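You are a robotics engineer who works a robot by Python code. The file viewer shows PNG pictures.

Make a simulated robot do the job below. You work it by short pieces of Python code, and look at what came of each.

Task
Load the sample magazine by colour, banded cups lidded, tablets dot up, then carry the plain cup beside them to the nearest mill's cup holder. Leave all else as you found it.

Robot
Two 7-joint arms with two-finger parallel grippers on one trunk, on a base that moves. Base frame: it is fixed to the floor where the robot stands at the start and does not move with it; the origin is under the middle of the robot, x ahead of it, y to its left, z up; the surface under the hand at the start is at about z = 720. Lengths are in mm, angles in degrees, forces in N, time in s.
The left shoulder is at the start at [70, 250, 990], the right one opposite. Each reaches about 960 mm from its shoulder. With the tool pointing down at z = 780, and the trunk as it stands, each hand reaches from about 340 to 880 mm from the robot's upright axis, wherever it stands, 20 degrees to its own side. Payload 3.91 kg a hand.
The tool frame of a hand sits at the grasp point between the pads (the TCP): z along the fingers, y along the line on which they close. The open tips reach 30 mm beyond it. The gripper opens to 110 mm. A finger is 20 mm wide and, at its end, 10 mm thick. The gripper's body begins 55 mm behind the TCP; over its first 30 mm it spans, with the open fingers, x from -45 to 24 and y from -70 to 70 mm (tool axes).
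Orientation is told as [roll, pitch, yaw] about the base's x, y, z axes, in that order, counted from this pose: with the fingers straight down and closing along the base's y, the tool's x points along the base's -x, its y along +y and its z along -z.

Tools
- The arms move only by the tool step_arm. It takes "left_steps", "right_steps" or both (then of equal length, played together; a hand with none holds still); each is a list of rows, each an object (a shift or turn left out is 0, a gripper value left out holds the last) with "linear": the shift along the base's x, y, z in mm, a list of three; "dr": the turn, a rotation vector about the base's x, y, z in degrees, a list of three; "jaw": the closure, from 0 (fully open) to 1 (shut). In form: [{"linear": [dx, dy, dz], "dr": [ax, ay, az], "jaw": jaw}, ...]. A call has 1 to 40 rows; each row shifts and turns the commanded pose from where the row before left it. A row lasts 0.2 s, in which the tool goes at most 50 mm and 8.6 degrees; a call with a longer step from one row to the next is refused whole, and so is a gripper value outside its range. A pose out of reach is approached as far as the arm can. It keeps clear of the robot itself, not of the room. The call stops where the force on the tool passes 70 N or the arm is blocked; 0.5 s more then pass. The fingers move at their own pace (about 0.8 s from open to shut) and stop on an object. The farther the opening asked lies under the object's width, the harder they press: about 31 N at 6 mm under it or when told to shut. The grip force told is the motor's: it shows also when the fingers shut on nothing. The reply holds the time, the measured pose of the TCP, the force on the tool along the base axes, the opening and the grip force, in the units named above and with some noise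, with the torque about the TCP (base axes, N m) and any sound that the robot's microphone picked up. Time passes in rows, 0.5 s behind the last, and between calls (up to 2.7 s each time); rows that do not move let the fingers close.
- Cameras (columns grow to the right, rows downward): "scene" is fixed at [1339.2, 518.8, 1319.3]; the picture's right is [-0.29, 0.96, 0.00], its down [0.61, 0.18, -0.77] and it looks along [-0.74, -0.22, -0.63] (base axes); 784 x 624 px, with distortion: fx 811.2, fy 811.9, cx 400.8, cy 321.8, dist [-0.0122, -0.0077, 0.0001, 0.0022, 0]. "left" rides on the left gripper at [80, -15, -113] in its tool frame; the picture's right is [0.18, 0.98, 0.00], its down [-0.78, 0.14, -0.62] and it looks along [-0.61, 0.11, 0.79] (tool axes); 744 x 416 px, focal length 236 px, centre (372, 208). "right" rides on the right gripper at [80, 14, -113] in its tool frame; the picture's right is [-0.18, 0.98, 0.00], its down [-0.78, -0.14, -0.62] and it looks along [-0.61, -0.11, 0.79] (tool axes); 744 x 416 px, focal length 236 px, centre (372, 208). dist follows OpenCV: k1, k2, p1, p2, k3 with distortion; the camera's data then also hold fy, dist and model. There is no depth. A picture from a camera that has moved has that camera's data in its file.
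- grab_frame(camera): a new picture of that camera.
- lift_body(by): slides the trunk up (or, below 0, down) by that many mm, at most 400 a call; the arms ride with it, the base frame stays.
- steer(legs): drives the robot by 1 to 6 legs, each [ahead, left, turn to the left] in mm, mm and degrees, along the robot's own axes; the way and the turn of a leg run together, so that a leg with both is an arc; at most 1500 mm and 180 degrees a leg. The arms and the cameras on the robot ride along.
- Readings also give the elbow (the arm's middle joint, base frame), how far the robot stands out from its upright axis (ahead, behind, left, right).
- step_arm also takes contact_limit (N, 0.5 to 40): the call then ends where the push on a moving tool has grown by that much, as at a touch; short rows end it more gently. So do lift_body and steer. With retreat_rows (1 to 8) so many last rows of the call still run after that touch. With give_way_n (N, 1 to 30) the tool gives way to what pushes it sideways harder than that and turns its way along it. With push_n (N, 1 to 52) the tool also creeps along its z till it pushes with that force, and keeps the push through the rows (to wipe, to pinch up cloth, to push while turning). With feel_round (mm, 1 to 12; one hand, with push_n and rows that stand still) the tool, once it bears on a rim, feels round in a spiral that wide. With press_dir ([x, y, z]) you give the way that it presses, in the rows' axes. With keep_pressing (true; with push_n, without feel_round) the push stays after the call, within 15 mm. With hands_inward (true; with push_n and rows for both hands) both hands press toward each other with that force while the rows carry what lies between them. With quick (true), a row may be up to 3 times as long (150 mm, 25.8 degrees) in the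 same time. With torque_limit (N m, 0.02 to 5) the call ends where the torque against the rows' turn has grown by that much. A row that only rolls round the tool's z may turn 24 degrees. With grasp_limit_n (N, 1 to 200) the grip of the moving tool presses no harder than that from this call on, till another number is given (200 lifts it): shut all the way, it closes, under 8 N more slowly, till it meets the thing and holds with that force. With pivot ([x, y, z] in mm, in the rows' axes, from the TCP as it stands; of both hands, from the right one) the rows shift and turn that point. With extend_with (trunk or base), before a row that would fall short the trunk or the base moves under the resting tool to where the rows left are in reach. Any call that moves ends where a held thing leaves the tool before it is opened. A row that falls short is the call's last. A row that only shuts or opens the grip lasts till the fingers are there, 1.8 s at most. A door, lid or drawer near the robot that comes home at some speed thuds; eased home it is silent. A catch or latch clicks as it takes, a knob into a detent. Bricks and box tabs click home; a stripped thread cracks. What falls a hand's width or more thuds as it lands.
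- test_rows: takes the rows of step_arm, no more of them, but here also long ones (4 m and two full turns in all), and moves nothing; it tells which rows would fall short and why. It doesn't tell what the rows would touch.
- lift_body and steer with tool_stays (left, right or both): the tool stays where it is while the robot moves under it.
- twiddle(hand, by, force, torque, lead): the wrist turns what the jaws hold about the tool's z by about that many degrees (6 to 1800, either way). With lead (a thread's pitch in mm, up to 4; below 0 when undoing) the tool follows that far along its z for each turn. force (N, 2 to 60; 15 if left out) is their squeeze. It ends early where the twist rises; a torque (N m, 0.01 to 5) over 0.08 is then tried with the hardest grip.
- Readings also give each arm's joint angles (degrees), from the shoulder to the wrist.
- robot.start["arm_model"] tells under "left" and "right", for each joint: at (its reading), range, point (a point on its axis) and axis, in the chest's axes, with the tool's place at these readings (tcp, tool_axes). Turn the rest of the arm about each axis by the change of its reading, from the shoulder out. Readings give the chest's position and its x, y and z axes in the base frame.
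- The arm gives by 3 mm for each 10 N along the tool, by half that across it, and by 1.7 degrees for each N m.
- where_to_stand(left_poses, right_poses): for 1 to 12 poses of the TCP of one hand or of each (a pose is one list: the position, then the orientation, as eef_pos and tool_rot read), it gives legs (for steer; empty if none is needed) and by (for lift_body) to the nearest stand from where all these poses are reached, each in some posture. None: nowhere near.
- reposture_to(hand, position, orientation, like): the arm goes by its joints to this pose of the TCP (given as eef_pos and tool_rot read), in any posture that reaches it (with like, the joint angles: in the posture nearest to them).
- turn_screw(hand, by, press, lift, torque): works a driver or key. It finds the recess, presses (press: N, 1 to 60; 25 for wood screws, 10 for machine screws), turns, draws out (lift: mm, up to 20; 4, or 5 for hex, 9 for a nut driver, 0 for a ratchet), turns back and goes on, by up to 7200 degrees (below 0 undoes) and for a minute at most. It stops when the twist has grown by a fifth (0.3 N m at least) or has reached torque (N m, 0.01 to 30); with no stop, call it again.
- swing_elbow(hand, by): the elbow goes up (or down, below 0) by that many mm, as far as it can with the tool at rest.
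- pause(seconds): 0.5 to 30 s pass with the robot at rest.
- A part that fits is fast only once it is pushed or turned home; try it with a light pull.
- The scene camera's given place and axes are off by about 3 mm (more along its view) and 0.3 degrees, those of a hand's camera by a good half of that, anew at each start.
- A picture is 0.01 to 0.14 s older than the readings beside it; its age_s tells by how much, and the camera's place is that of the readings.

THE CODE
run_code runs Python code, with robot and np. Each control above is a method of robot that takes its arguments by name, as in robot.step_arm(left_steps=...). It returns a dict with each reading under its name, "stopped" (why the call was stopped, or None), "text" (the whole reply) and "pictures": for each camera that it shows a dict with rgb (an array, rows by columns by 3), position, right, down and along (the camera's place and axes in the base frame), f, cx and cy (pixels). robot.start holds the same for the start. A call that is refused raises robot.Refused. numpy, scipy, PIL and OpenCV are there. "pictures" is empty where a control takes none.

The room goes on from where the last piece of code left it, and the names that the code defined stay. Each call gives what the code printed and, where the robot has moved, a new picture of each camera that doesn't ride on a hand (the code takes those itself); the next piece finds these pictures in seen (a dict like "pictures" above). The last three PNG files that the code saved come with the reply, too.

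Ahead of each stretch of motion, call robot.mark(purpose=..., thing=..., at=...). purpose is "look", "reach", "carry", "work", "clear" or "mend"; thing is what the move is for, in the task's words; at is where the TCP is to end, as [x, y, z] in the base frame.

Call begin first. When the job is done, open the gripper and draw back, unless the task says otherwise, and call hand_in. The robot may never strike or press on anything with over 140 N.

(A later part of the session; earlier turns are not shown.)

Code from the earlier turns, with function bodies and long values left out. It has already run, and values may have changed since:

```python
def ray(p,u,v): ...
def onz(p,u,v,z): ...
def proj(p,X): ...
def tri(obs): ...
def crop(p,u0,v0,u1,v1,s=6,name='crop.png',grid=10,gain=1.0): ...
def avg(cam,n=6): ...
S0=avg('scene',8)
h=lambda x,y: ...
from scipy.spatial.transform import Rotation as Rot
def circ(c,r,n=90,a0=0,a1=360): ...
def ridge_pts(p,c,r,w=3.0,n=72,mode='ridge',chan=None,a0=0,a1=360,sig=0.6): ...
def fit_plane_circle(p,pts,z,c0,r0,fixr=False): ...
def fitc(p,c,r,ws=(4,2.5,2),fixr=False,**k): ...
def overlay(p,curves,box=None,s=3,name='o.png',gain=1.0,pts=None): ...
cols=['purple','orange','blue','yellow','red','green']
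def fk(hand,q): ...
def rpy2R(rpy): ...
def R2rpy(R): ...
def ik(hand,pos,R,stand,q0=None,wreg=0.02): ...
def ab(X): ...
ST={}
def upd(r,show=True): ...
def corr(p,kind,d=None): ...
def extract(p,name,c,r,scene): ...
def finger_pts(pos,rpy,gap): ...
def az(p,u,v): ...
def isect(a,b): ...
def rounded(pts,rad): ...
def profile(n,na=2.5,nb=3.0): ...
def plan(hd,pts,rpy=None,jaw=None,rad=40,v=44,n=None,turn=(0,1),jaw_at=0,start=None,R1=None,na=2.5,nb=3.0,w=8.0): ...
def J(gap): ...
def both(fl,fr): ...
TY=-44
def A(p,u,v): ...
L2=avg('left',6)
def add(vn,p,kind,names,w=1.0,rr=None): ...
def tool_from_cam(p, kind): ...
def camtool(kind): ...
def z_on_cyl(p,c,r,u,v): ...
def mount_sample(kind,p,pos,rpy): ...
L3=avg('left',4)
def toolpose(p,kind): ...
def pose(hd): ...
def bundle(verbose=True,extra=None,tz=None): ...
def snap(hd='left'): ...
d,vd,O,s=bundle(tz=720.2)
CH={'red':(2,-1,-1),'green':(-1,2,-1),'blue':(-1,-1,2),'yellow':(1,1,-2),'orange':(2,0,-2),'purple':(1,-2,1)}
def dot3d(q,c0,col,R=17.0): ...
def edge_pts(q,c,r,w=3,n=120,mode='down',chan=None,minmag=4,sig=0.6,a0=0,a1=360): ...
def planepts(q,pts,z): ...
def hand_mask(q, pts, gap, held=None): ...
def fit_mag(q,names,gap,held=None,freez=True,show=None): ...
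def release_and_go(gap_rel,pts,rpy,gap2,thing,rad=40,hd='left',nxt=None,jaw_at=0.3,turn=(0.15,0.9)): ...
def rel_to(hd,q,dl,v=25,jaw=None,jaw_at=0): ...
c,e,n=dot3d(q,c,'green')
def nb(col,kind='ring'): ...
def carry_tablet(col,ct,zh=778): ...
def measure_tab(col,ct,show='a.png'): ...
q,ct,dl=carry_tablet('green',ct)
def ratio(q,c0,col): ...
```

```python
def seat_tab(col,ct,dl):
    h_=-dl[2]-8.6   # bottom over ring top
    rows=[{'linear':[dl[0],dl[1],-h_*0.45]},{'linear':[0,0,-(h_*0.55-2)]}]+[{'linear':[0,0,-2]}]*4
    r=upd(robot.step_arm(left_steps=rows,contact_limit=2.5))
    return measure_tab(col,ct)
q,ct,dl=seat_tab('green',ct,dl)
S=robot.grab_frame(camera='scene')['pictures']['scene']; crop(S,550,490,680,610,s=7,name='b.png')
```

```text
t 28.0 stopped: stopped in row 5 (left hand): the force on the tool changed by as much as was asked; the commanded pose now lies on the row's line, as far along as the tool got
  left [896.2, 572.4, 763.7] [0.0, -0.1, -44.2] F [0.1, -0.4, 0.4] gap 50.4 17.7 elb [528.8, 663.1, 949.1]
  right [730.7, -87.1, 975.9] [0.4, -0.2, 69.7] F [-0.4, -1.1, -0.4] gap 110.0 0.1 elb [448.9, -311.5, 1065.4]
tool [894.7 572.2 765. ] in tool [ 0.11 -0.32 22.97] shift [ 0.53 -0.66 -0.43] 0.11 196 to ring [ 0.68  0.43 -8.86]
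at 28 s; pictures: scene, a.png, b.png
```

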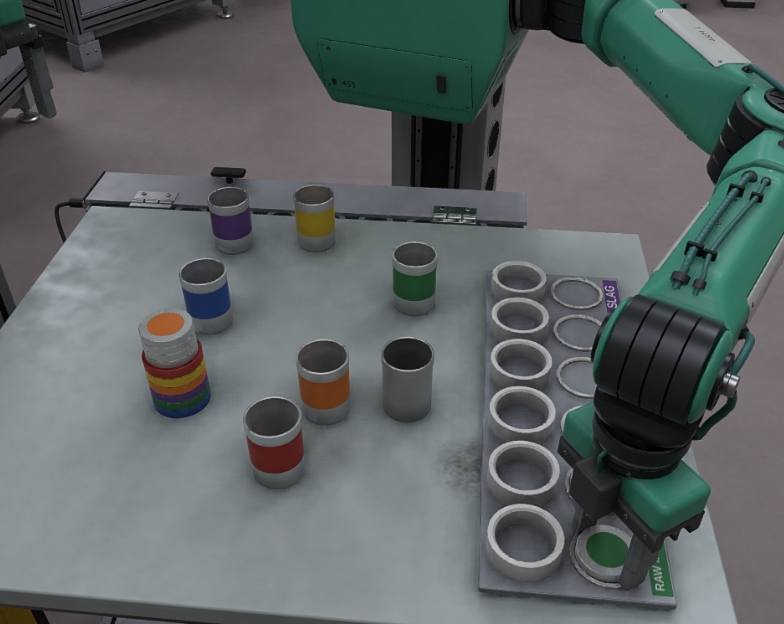

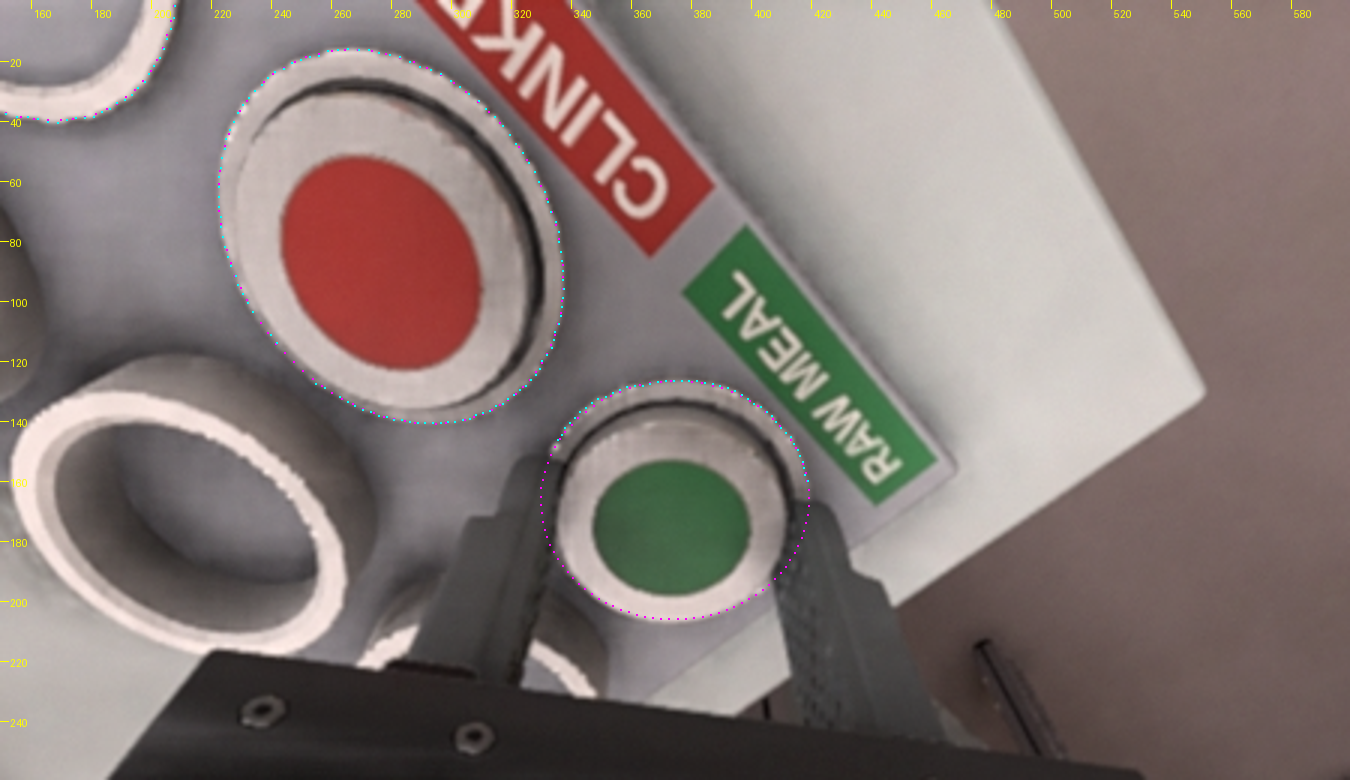

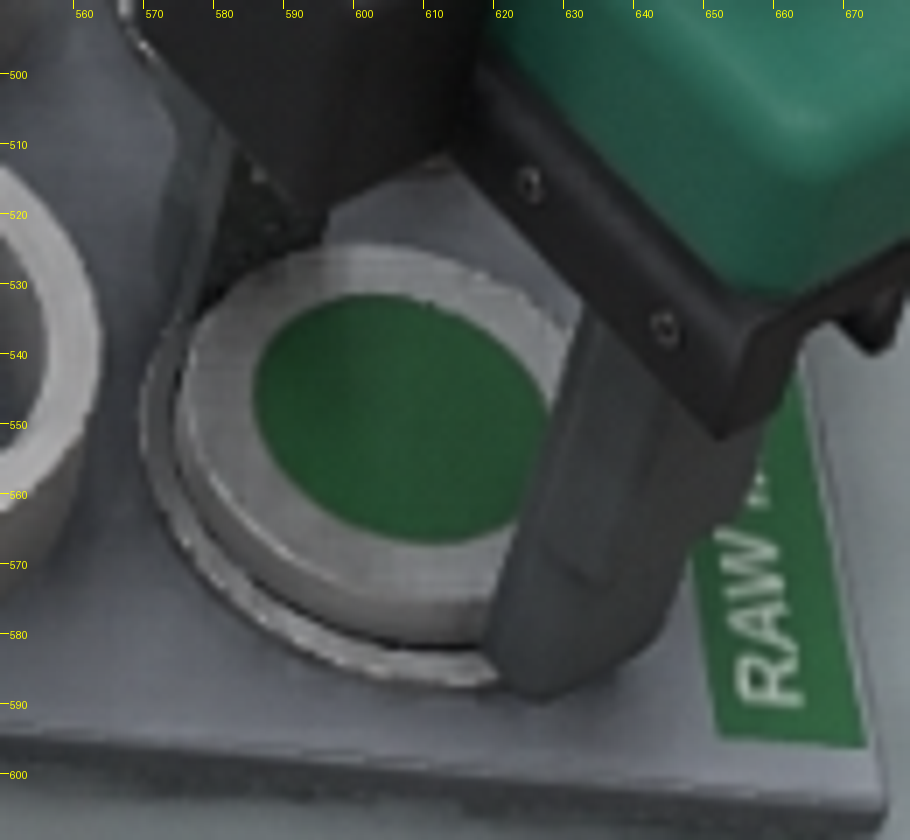

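```python
TABH=8.55
def release_check(col,ct):
    p0,_=pose('left')
    robot.mark(purpose='clear',thing=col+' tablet',at=[float(p0[0]),float(p0[1]),850])
    r=upd(robot.step_arm(left_steps=[{'jaw':J(58)}]),show=False); print([l for l in r['text'].split('\n') if 'sound' in l.lower() or 'heard' in l.lower()])
    return measure_tab(col,ct+[0,0,1.5])
def goto_stack(i,col,rpy=None):
    # i tablets already taken
    p0,_=pose('left'); G=STK.copy(); G[2]-=i*TABH; zh=G[2]+24.8+17
    u=(G-p0)[:2]; u/=np.linalg.norm(u)
    robot.mark(purpose='reach',thing=col+' tablet',at=[float(G[0]),float(G[1]),float(G[2]+25)])
    zt=max(zh+20,855)
    rows=plan('left',[[p0[0],p0[1],855],[G[0]-u[0]*60,G[1]-u[1]*60,zt],[G[0],G[1],zt-4],[G[0],G[1],zh]],[0,0,TY],J(66),rad=[50,45,12],jaw_at=0.3)
    r=upd(robot.step_arm(left_steps=rows))
    q=snap(); c,e,n=dot3d(q,G,col); print('dot',c.round(1),round(e,2),n,'in tool',(q['Rtool'].T@(c-q['tool'])).round(2))
    crop(q,220,60,530,260,s=3,name='b.png',gain=1.2)
    return q,c
STK=np.array([818.6,131.8,828.3])
q,ct2,dl=release_check('green',ct)
if abs(dl[2])<7.2 and np.hypot(*dl[:2])<1.8:
    q,c=goto_stack(1,'orange')
```

```text
[]
tool [894.6 573.  765.6] in tool [ 0.22  0.07 25.25] shift [ 0.28 -0.45  0.19] 0.12 193 to ring [ 0.27 -0.31 -6.59]
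t 32.6 stopped: None
  left [820.3, 132.3, 862.3] [0.1, 0.1, -43.7] F [0.3, 0.4, 0.0] gap 66.5 0.0 elb [598.9, 428.1, 995.6]
  right [730.5, -87.1, 974.6] [0.4, -0.2, 69.6] F [0.8, 0.0, 0.0] gap 110.0 0.1 elb [450.8, -313.2, 1065.3]
dot [818.9 132.9 821.8] 0.0 72 in tool [ 2.88 -2.16 41.55]
at 33 s; pictures: scene, a.png, b.png
```

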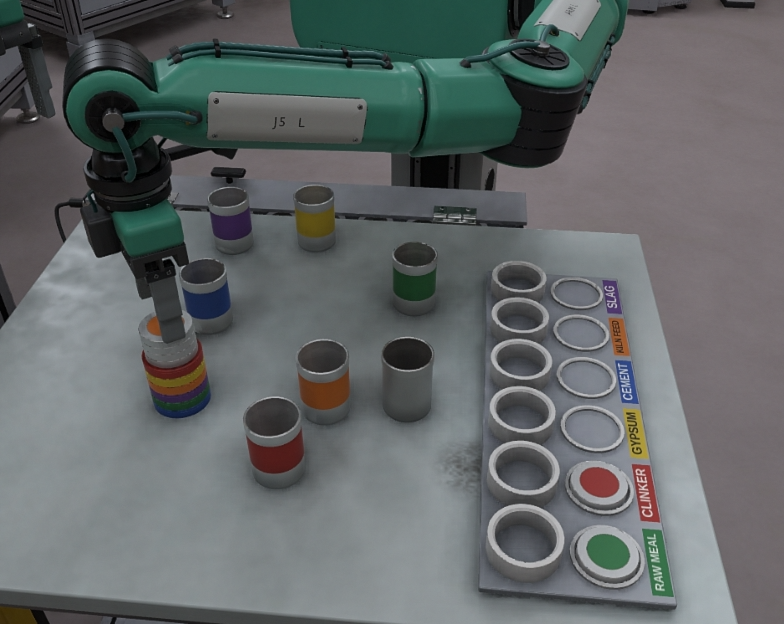

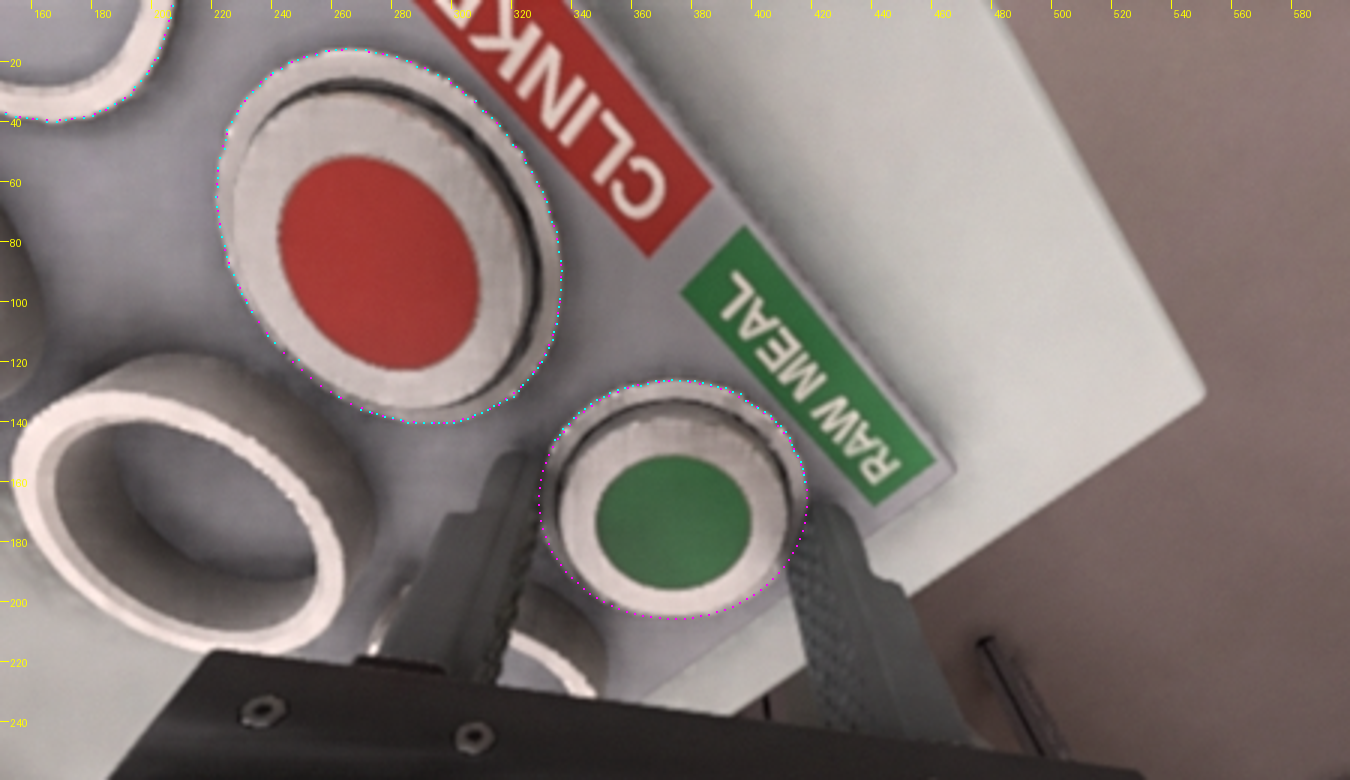

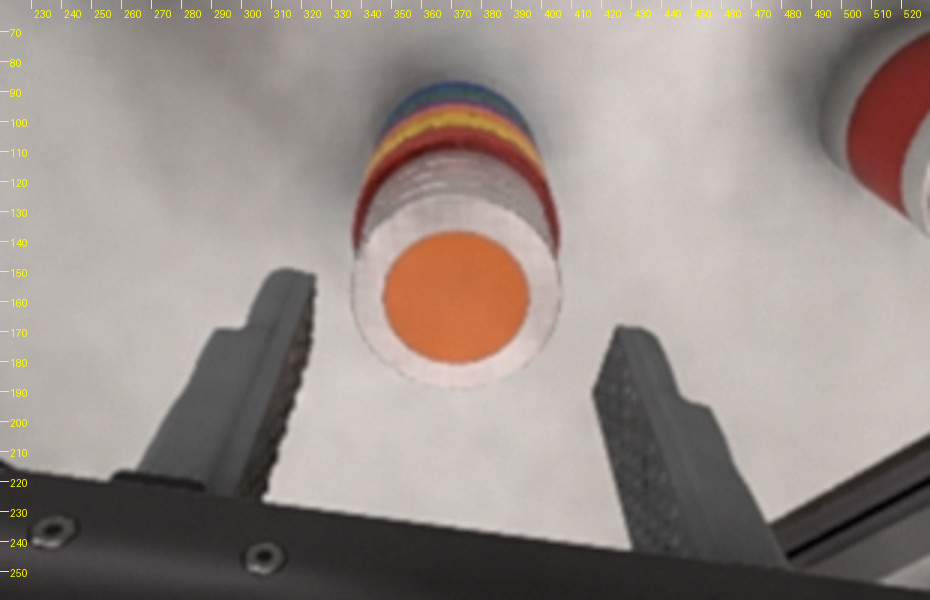

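```python
rt,_=ratio(q,c,'orange'); print(rt)
def grab_tab(q,c,col,zt=25.4):
    dl=c-q['tool']+[0,0,zt]
    rows=rel_to('left',q,dl,v=12,jaw=J(60),jaw_at=0.5)
    r=upd(robot.step_arm(left_steps=rows),show=False)
    q=snap(); c,e,n=dot3d(q,c,col); ct=q['Rtool'].T@(c-q['tool']); print('before closing',ct.round(2),ratio(q,c,col)[0])
    if not(22.6<ct[2]<27 and abs(ct[1])<2.5 and abs(ct[0])<4): print('CHECK'); return q,c,ct,False
    dl=q['Rtool']@np.array([ct[0],ct[1]+0.3,ct[2]-24.8])
    r=upd(robot.step_arm(left_steps=[{'linear':dl.tolist()},{'jaw':J(44)}]))
    q=snap(); c,e,n=dot3d(q,c,col); ct=q['Rtool'].T@(c-q['tool']); print('held',ct.round(2))
    return q,c,ct,(49<ST['left_finger_gap']<52 and ct[2]>22.4)
q,c,ct,ok=grab_tab(q,c,'orange')
if ok:
    q,ct,dl=carry_tablet('orange',ct)
```

```text
[17.    17.491 24.177  1.422  1.382]
before closing [-1.81 -1.33 24.98] [16.998 17.462 24.361  1.433  1.395]
t 34.3 stopped: None
  left [818.1, 131.6, 845.6] [0.2, 0.3, -43.7] F [0.6, 0.0, 0.3] gap 50.3 17.8 elb [597.8, 427.9, 985.4]
  right [730.4, -87.0, 974.7] [0.3, -0.4, 69.7] F [-0.2, 0.9, -0.1] gap 110.0 0.1 elb [448.3, -318.0, 1069.9]
held [-0.34 -0.44 25.34]
t 38.3 stopped: None
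  left [600.0, 518.5, 776.4] [0.1, -0.4, -44.5] F [0.5, 0.4, -1.2] gap 50.3 17.8 elb [365.6, 806.9, 957.0]
  right [730.2, -86.6, 975.2] [0.3, -0.3, 69.7] F [0.8, 1.0, -1.1] gap 110.0 0.1 elb [452.0, -313.3, 1067.9]
15 [74.9, 72.3, -75.6, 122.7, 85.9, -92.0, 10.0]
tool [600.3 518.5 777.7] in tool [-0.26 -0.45 25.1 ] shift [-0.5  -0.28  0.13] 0.13 215 to ring [  3.84  -0.75 -18.86]
at 38 s; pictures: scene, a.png
```

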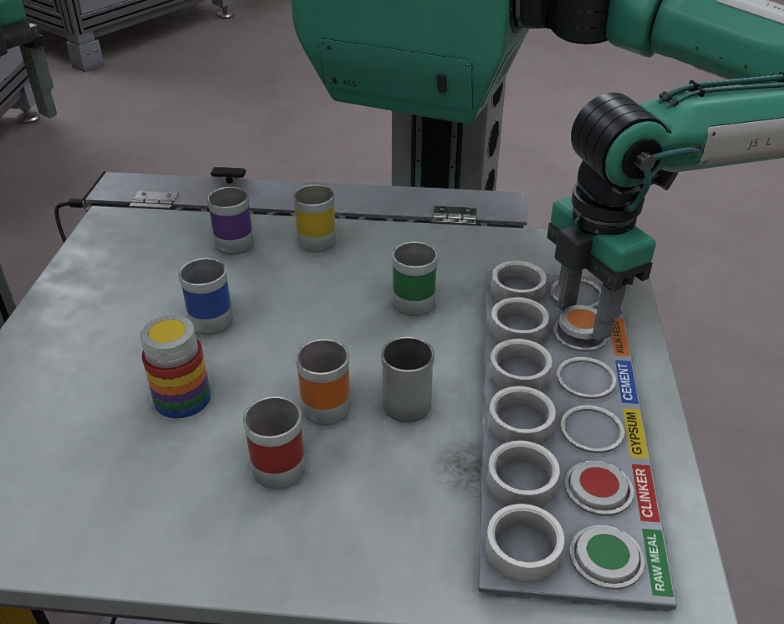

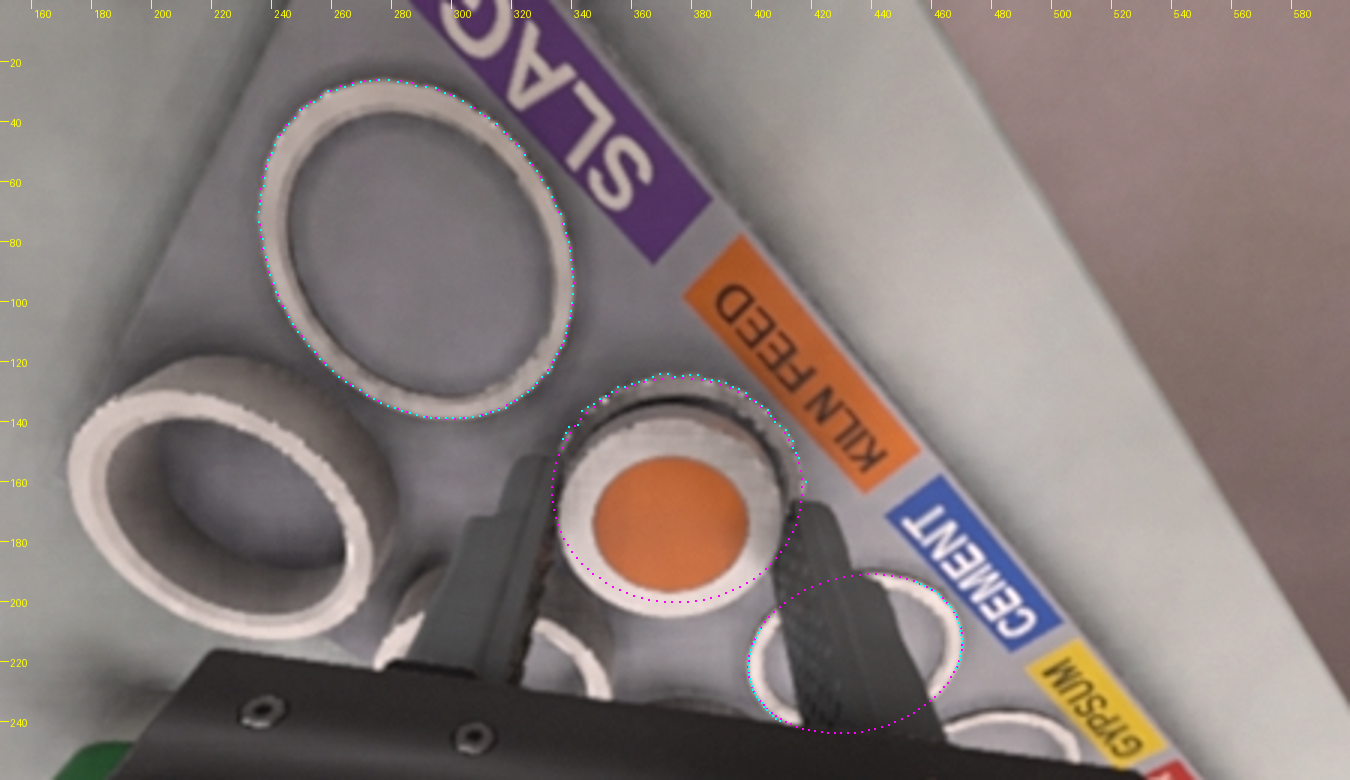

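```python
q,ct,dl=measure_tab('orange',ct,show=None); print(R2rpy(q['Rtool']).round(2),q['age_s'],O['ring_orange'])
```

```text
tool [600.3 518.5 777.7] in tool [-0.27 -0.43 25.12] shift [-0.5  -0.28  0.13] 0.13 215 to ring [  3.82  -0.75 -18.84]
[ 1.000e-02 -3.200e-01 -4.445e+01] 0.112 [604.62437161 517.41454542 733.57864146]
at 38 s; pictures: none, as the robot has not moved
```

```python
CMD={}
def resync(hd,rot=True):
    p,R_=pose(hd); p=0.6*p+0.4*np.array(ST[hd+'_eef_pos'])
    CMD[hd]=(p,R_ if (rot or hd not in CMD) else CMD[hd][1])
resync('left'); resync('right')
def step(show=True,**kw):
    r=upd(robot.step_arm(**kw),show=show)
    for hd in('left','right'):
        rows=kw.get(hd+'_steps')
        if not rows: continue
        p,R_=CMD[hd]
        for row in rows:
            p=p+np.array(row.get('linear',[0,0,0]),float); R_=Rot.from_rotvec(np.radians(row.get('dr',[0,0,0]))).as_matrix()@R_
        CMD[hd]=(p,R_)
        if r['stopped']:
            resync(hd,rot=any(np.linalg.norm(row.get('dr',[0,0,0]))>0.5 for row in rows))
            if not show: print('stopped:',r['stopped'][:60])
    extra=[l for l in r['text'].split('\n') if ':' in l and not l.split(':')[0] in KNOWN]
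    if extra: print(extra)
    return r
KNOWN=set(k for k in ST)
def go(hd,pts,rpy=None,jaw=None,show=True,limit=None,**k):
    rows=plan(hd,pts,rpy,jaw,start=CMD[hd],**k)
    kw={hd+'_steps':rows}
    if limit: kw['contact_limit']=limit
    return step(show=show,**kw)
def seat_tab(col,ct,dl):
    h_=-dl[2]-8.6
    if np.hypot(*dl[:2])>2.2:
        go('left',[CMD['left'][0]+[dl[0],dl[1],-(h_-3.5)]],[0,0,TY],v=12,show=False,na=1,nb=1.5)
        q,ct,dl=measure_tab(col,ct,show=None); h_=-dl[2]-8.6
        rows=[{'linear':[dl[0],dl[1],-max(h_-2,0.5)]}]+[{'linear':[0,0,-2]}]*4
    else:
        rows=[{'linear':[dl[0],dl[1],-h_*0.45]},{'linear':[0,0,-(h_*0.55-2)]}]+[{'linear':[0,0,-2]}]*4
    step(left_steps=rows,contact_limit=2.5,show=False)
    return measure_tab(col,ct)
def release_check(col,ct):
    p0=CMD['left'][0]
    robot.mark(purpose='clear',thing=col+' tablet',at=[float(p0[0]),float(p0[1]),850])
    step(left_steps=[{'jaw':J(58)}],show=False)
    return measure_tab(col,ct+[0,0,1.0])
def goto_stack(i,col,rpy=None):
    p0=CMD['left'][0]; G=STK.copy(); G[2]-=i*TABH; zh=G[2]+24.8+15
    u=(G-p0)[:2]; u/=np.linalg.norm(u)
    robot.mark(purpose='reach',thing=col+' tablet',at=[float(G[0]),float(G[1]),float(G[2]+25)])
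    zt=max(zh+20,855)
    go('left',[[p0[0],p0[1],855],[G[0]-u[0]*60,G[1]-u[1]*60,zt],[G[0],G[1],zt-4],[G[0],G[1],zh]],[0,0,TY],J(66),rad=[50,45,12],jaw_at=0.3,nb=4)
    q=snap(); c,e,n=dot3d(q,G,col); print('dot',c.round(1),round(e,2),n,'in tool',(q['Rtool'].T@(c-q['tool'])).round(2),'cmd err',(q['tool']-CMD['left'][0]).round(1))
    crop(q,220,60,530,260,s=3,name='b.png',gain=1.2)
    return q,c
def grab_tab(q,c,col,zt=25.2):
    dl=c-q['tool']+[0,0,zt]; dl[:2]*=0.75
    go('left',[CMD['left'][0]+dl],None,J(60),v=12,jaw_at=0.5,na=1.5,nb=2,show=False)
    q=snap(); c,e,n=dot3d(q,c,col); ct=q['Rtool'].T@(c-q['tool']); print('before closing',ct.round(2))
    if not(22.6<ct[2]<27 and abs(ct[1])<2.5 and abs(ct[0])<4): print('CHECK'); return q,c,ct,False
    dl=q['Rtool']@np.array([ct[0],ct[1]+0.3,ct[2]-24.8])
    rows=([{'linear':dl.tolist()}] if np.abs(dl).max()>0.8 else [])+[{'jaw':J(44)}]
    step(left_steps=rows,show=False)
    q=snap(); c,e,n=dot3d(q,c,col); ct=q['Rtool'].T@(c-q['tool']); print('held',ct.round(2),ST['left_finger_gap'],ST['left_finger_force'])
    return q,c,ct,(49<ST['left_finger_gap']<52 and ct[2]>22.4)
def carry_tablet(col,ct,zh=778):
    p0=CMD['left'][0]; Rt=rpy2R([0,0,TY]); T=O['ring_'+col]-Rt@[ct[0],ct[1],0]
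    u=(T-p0)[:2]; u/=np.linalg.norm(u); zc=max(p0[2]+28,858)
    robot.mark(purpose='carry',thing=col+' tablet',at=[float(T[0]),float(T[1]),764])
    go('left',[[p0[0],p0[1],zc],[T[0]-u[0]*70,T[1]-u[1]*70,855],[T[0],T[1],815],[T[0],T[1],zh]],[0,0,TY],rad=[18,50,22],nb=4)
    return measure_tab(col,ct)
q,ct,dl=seat_tab('orange',ct,dl)
```

```text
tool [606.3 515.5 772.6] in tool [-0.35 -0.44 25.28] shift [ 0.1  -1.16  1.01] 0.12 226 to ring [ -1.58   1.37 -12.74]
stopped: stopped in row 4 (left hand): the force on the tool changed 
["stopped in row 4 (left hand): the force on the tool changed by as much as was asked; the commanded pose now lies on the row's line, as far along as the tool got"]
tool [604.3 518.  766.6] in tool [-0.48 -0.39 25.49] shift [ 0.51 -0.71  0.02] 0.13 207 to ring [ 0.66 -0.63 -7.51]
at 40 s; pictures: scene, a.png
```

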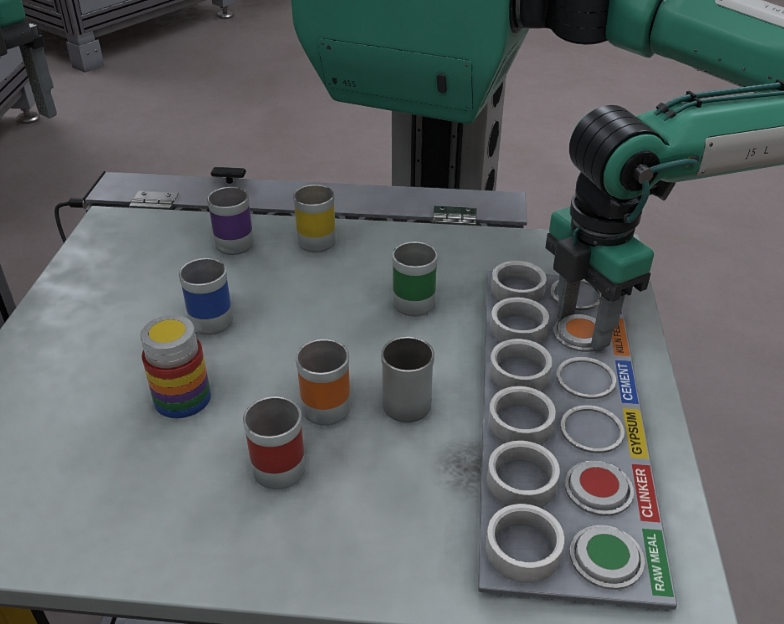

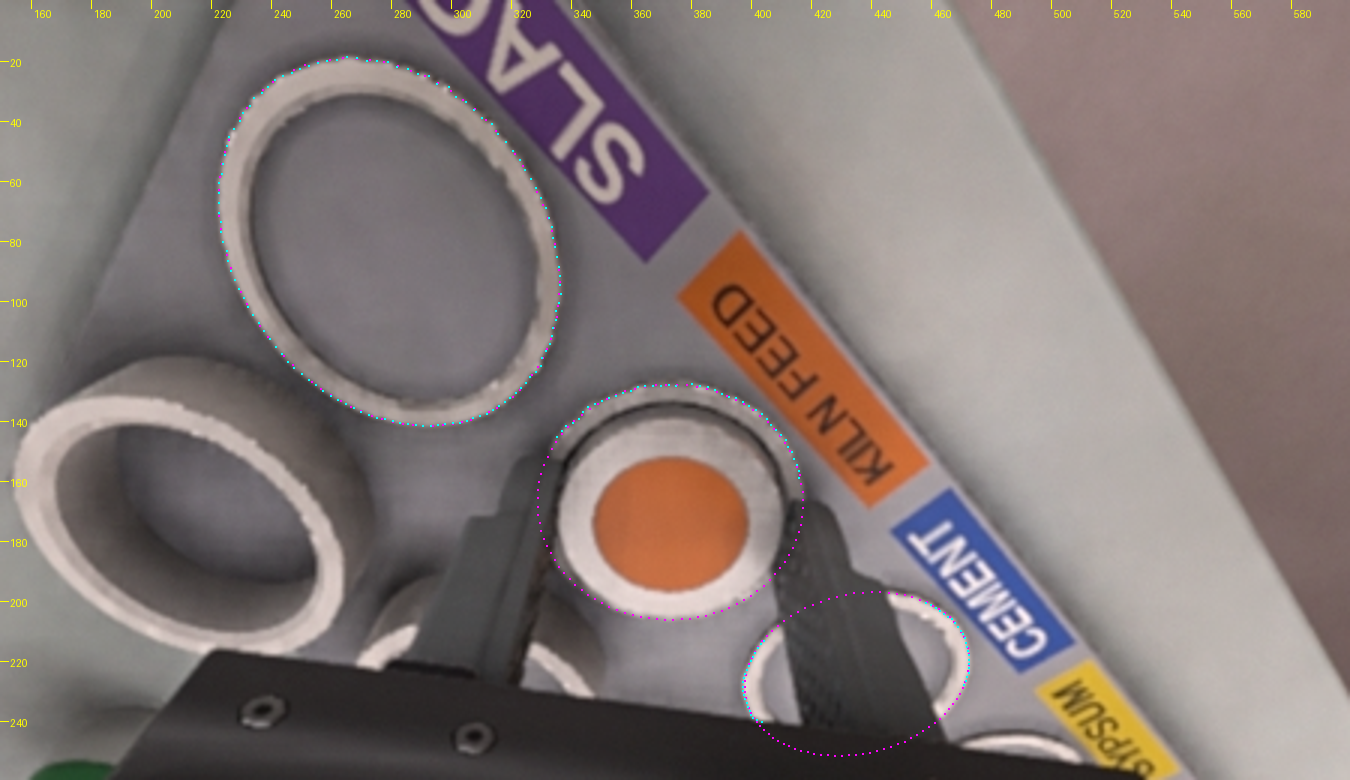

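```python
q,ct2,dl=release_check('orange',ct)
if abs(dl[2])<7.3 and np.hypot(*dl[:2])<1.8:
    q,c=goto_stack(2,'yellow')
    q,c,ct,ok=grab_tab(q,c,'yellow')
    if ok: q,ct,dl=carry_tablet('yellow',ct)
```

```text
tool [604.2 518.2 766.5] in tool [-0.64 -0.4  25.44] shift [ 0.49 -0.69 -0.04] 0.11 209 to ring [ 0.66 -0.64 -7.57]
at 41 s; pictures: scene, a.png
```

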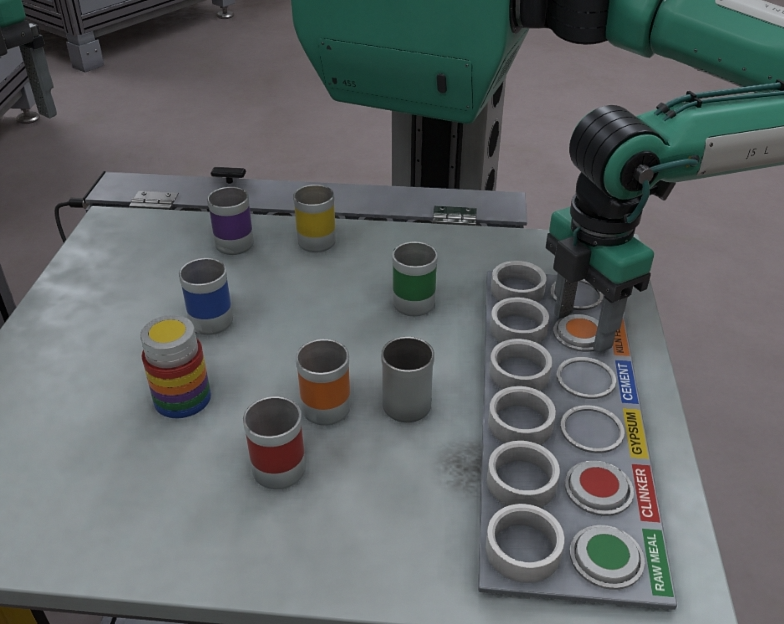

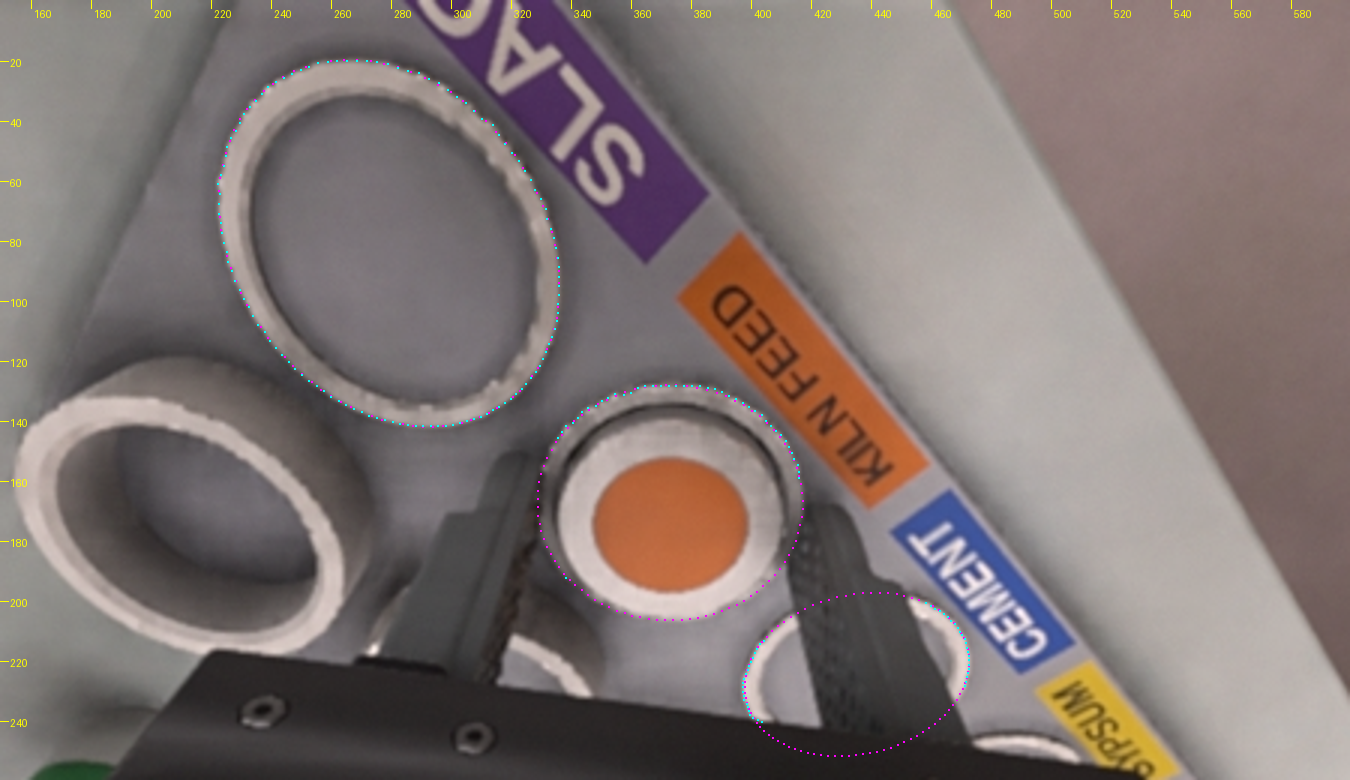

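```python
RD={'red':17.0,'green':17.0,'orange':17.12,'yellow':17.12,'blue':17.0,'purple':17.0}
def dot3d(q,c0,col,R=None):
    R=R or RD[col]
    c,r,e,pts=fitc(q,c0,R,ws=(6,3,2),mode='down',chan=CH[col])
    o=np.array(q['position']); return o+(c-o)*R/r,e,len(pts)
q,c=goto_stack(2,'yellow')
print('expected z',STK[2]-2*TABH,'reading z',ST['left_eef_pos'][2],q['tool'][2])
S=robot.grab_frame(camera='scene')['pictures']['scene']; Sq=corr(S,'S')
def check_tabs(Sq,which):
    for k in which:
        c2,r2,e,_=fitc(Sq,O['ring_'+k]+[0,0,6.5],17,ws=(5,3,2),mode='down',chan=CH[k]); print(k,(c2-O['ring_'+k]).round(1),round(r2,2),round(e,2))
check_tabs(Sq,['red','green','orange'])
crop(S,540,270,660,410,s=7,name='a.png')
```

```text
t 45.0 stopped: None
  left [819.2, 133.8, 850.5] [0.3, 0.2, -44.1] F [-0.6, 0.0, -0.8] gap 66.3 0.1 elb [598.3, 429.0, 984.4]
  right [730.9, -86.7, 975.0] [0.5, -0.2, 69.6] F [0.0, 0.1, 0.3] gap 110.0 0.1 elb [449.9, -314.1, 1066.7]
dot [818.6 132.3 811.7] 0.0 72 in tool [ 0.22 -1.8  40.08] cmd err [1.4 1.4 0.8]
expected z 811.1999999999999 reading z 850.5 851.787351352782
red [ 0.2 -1.6  6.5] 17.32 0.01
green [ 0.8 -0.9  6.5] 17.29 0.01
orange [ 0.9 -0.8  6.5] 17.31 0.01
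at 45 s; pictures: scene, b.png, a.png
```

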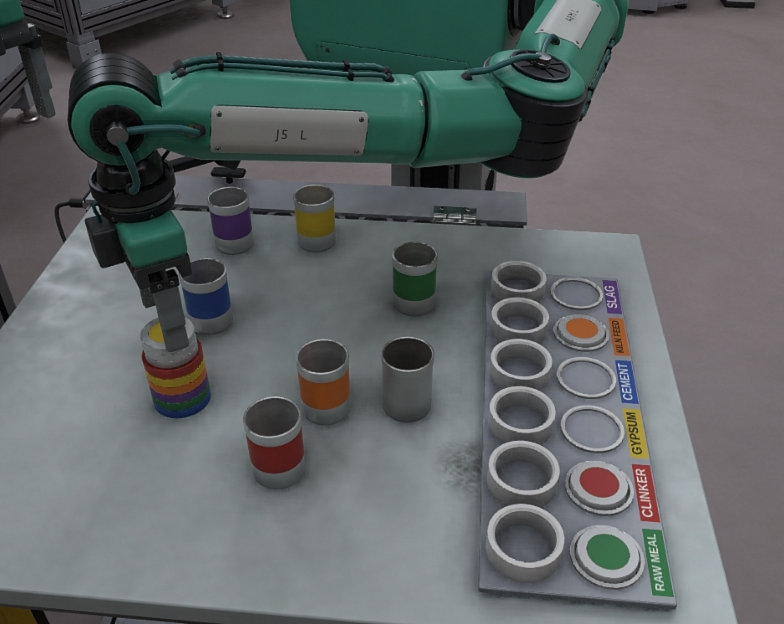

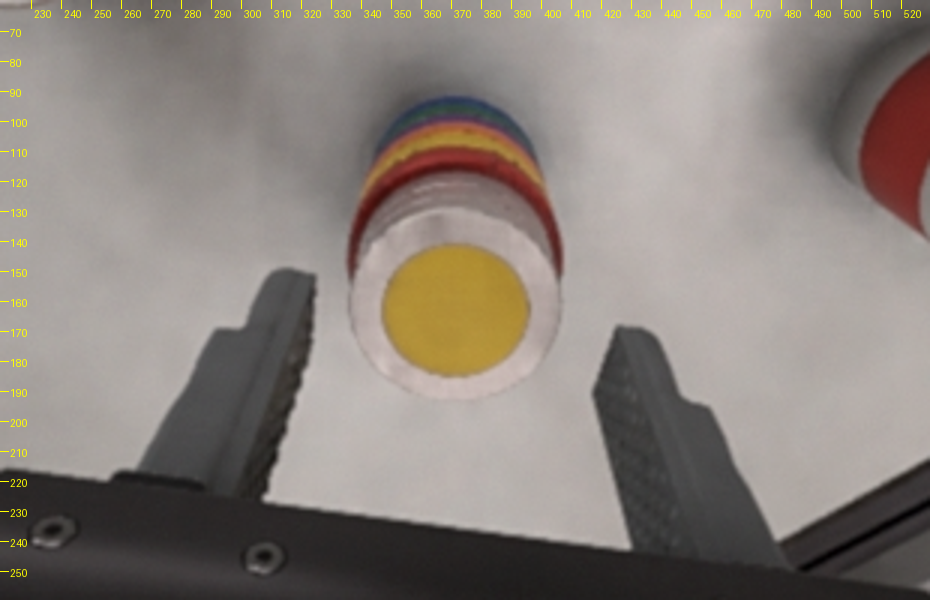

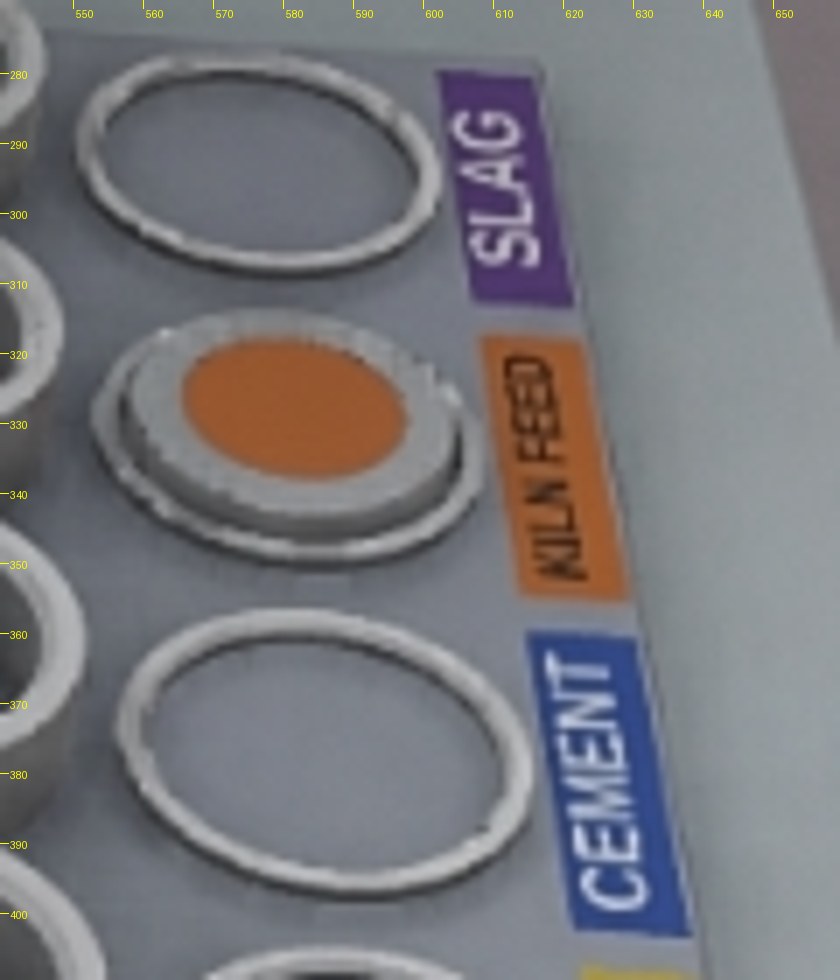

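```python
q,c,ct,ok=grab_tab(q,c,'yellow')
if ok:
    q,ct,dl=carry_tablet('yellow',ct)
    if np.hypot(*dl[:2])<5:
        dl[:2]*=0.8
        q,ct,dl=seat_tab('yellow',ct,dl)
```

```text
before closing [ 1.06 -0.52 23.75]
held [-1.01 -0.24 26.15] 50.4 18.2
t 51.0 stopped: None
  left [750.1, 546.9, 777.8] [0.0, -0.1, -44.0] F [1.5, 0.4, -0.6] gap 50.4 18.1 elb [442.6, 761.2, 942.9]
  right [730.8, -86.2, 975.9] [0.3, -0.3, 69.6] F [1.0, 0.0, 0.3] gap 110.0 0.1 elb [450.2, -311.2, 1065.5]
tool [751.4 546.2 779.5] in tool [-1.12 -0.21 26.33] shift [ 1.32 -0.44  1.35] 0.13 254 to ring [ -1.19  -0.33 -18.27]
stopped: stopped in row 6 (left hand): the force on the tool changed 
["stopped in row 6 (left hand): the force on the tool changed by as much as was asked; the commanded pose now lies on the row's line, as far along as the tool got"]
tool [749.3 545.6 766.5] in tool [-1.09 -0.21 26.31] shift [ 1.12 -0.31  0.31] 0.12 246 to ring [ 0.75  0.27 -6.35]
at 53 s; pictures: scene, a.png
```

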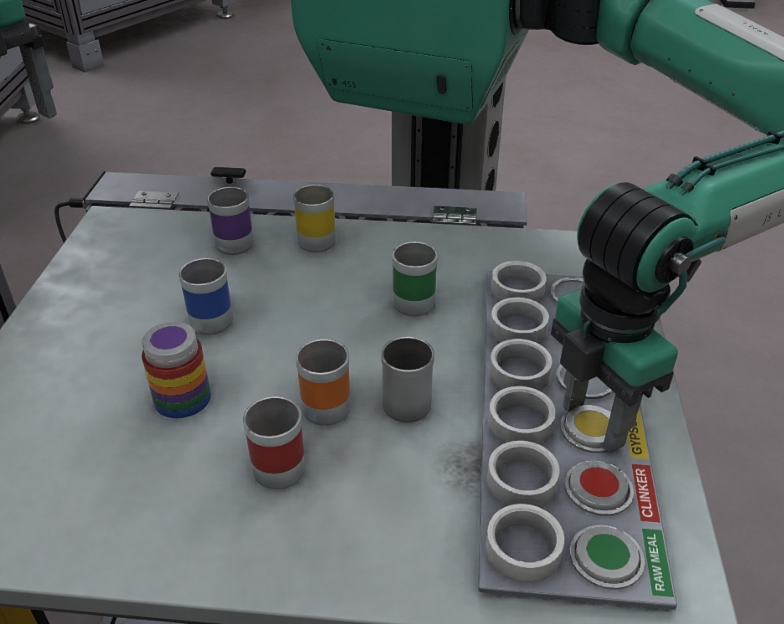

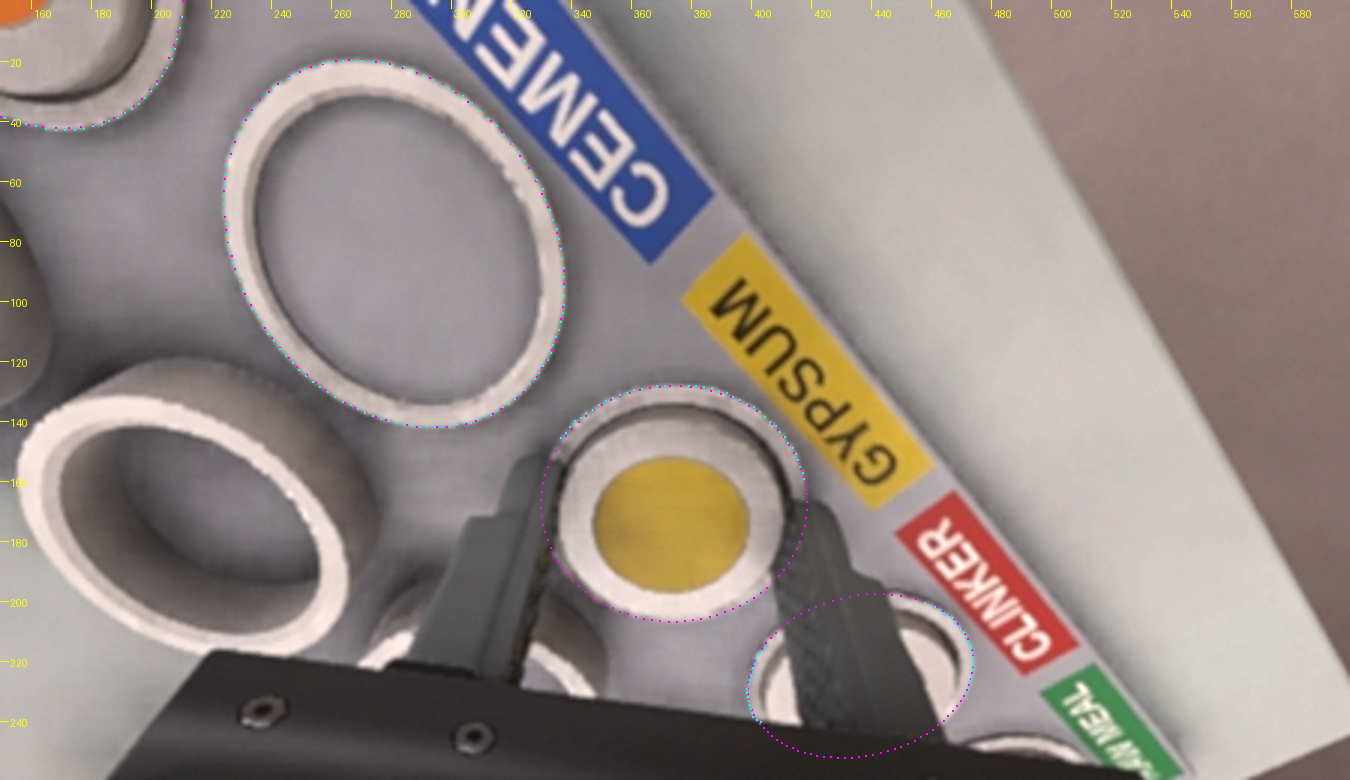

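```python
def grab_tab(q,c,col,zt=25.3):
    dl=c-q['tool']+[0,0,zt]; dl[:2]*=0.75
    go('left',[CMD['left'][0]+dl],None,J(60),v=12,jaw_at=0.5,na=1.5,nb=2,show=False)
    q=snap(); c,e,n=dot3d(q,c,col); ct=q['Rtool'].T@(c-q['tool']); print('before closing',ct.round(2))
    if not(22.2<ct[2]<27.5 and abs(ct[1])<2.5 and abs(ct[0])<4): print('CHECK'); return q,c,ct,False
    dl=q['Rtool']@np.array([0,(ct[1]+0.3)*0.7 if abs(ct[1]+0.3)>1.1 else 0,(ct[2]-24.8)*0.6 if abs(ct[2]-24.7)>1.5 else 0])
    rows=([{'linear':dl.tolist()}] if np.abs(dl).max()>0.3 else [])+[{'jaw':J(44)}]
    step(left_steps=rows,show=False)
    q=snap(); c,e,n=dot3d(q,c,col); ct=q['Rtool'].T@(c-q['tool']); print('held',ct.round(2),ST['left_finger_gap'],ST['left_finger_force'])
    return q,c,ct,(49<ST['left_finger_gap']<52 and ct[2]>22.4)
def do_tablet(i,col):
    q,c=goto_stack(i,col)
    if abs(c[2]-(STK[2]-i*TABH))>2.5: print('CHECK z'); return q,c,None
    q,c,ct,ok=grab_tab(q,c,col)
    if not ok: return q,ct,None
    q,ct,dl=carry_tablet(col,ct)
    if np.hypot(*dl[:2])<5:
        dl[:2]*=0.7
        q,ct,dl=seat_tab(col,ct,dl)
    return q,ct,dl
q,ct2,dl=release_check('yellow',ct)
if abs(dl[2])<7.3 and np.hypot(*dl[:2])<1.8:
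    q,ct,dl=do_tablet(3,'purple')
```

```text
tool [748.  544.8 765.8] in tool [-0.78  1.18 26.02] shift [ 0.59  0.08 -0.02] 0.12 241 to ring [ 0.83  0.3  -6.24]
t 57.5 stopped: None
  left [818.8, 132.1, 840.8] [0.2, 0.0, -43.9] F [0.5, -0.9, -0.2] gap 66.3 0.0 elb [596.4, 430.4, 979.3]
  right [730.7, -87.2, 975.3] [0.4, -0.3, 69.6] F [-0.1, -0.6, 0.8] gap 110.0 0.2 elb [450.9, -314.5, 1067.8]
dot [819.6 132.3 802.1] 0.07 72 in tool [ 0.6  -0.98 39.88] cmd err [ 2.1  0.6 -0.5]
before closing [ 0.47  0.43 24.96]
held [-0.39 -0.22 24.62] 50.5 17.7
t 63.7 stopped: None
  left [532.3, 504.2, 776.6] [0.0, 0.0, -43.9] F [0.1, -0.7, -0.6] gap 50.5 18.1 elb [335.5, 818.7, 969.1]
  right [731.0, -85.7, 976.3] [0.4, -0.2, 69.6] F [0.9, -0.7, 0.3] gap 110.0 0.1 elb [451.5, -315.6, 1069.7]
tool [534.  502.9 777.7] in tool [-0.45 -0.22 24.63] shift [ 0.78 -1.28  0.95] 0.19 93 to ring [ -1.28  -0.29 -18.55]
stopped: stopped in row 6 (left hand): the force on the tool changed 
["stopped in row 6 (left hand): the force on the tool changed by as much as was asked; the commanded pose now lies on the row's line, as far along as the tool got"]
tool [532.7 502.8 764.8] in tool [-0.44 -0.21 24.65] shift [ 1.15 -0.59 -0.58] 0.18 90 to ring [ 0.4   0.46 -7.17]
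at 65 s; pictures: scene, b.png, a.png
```

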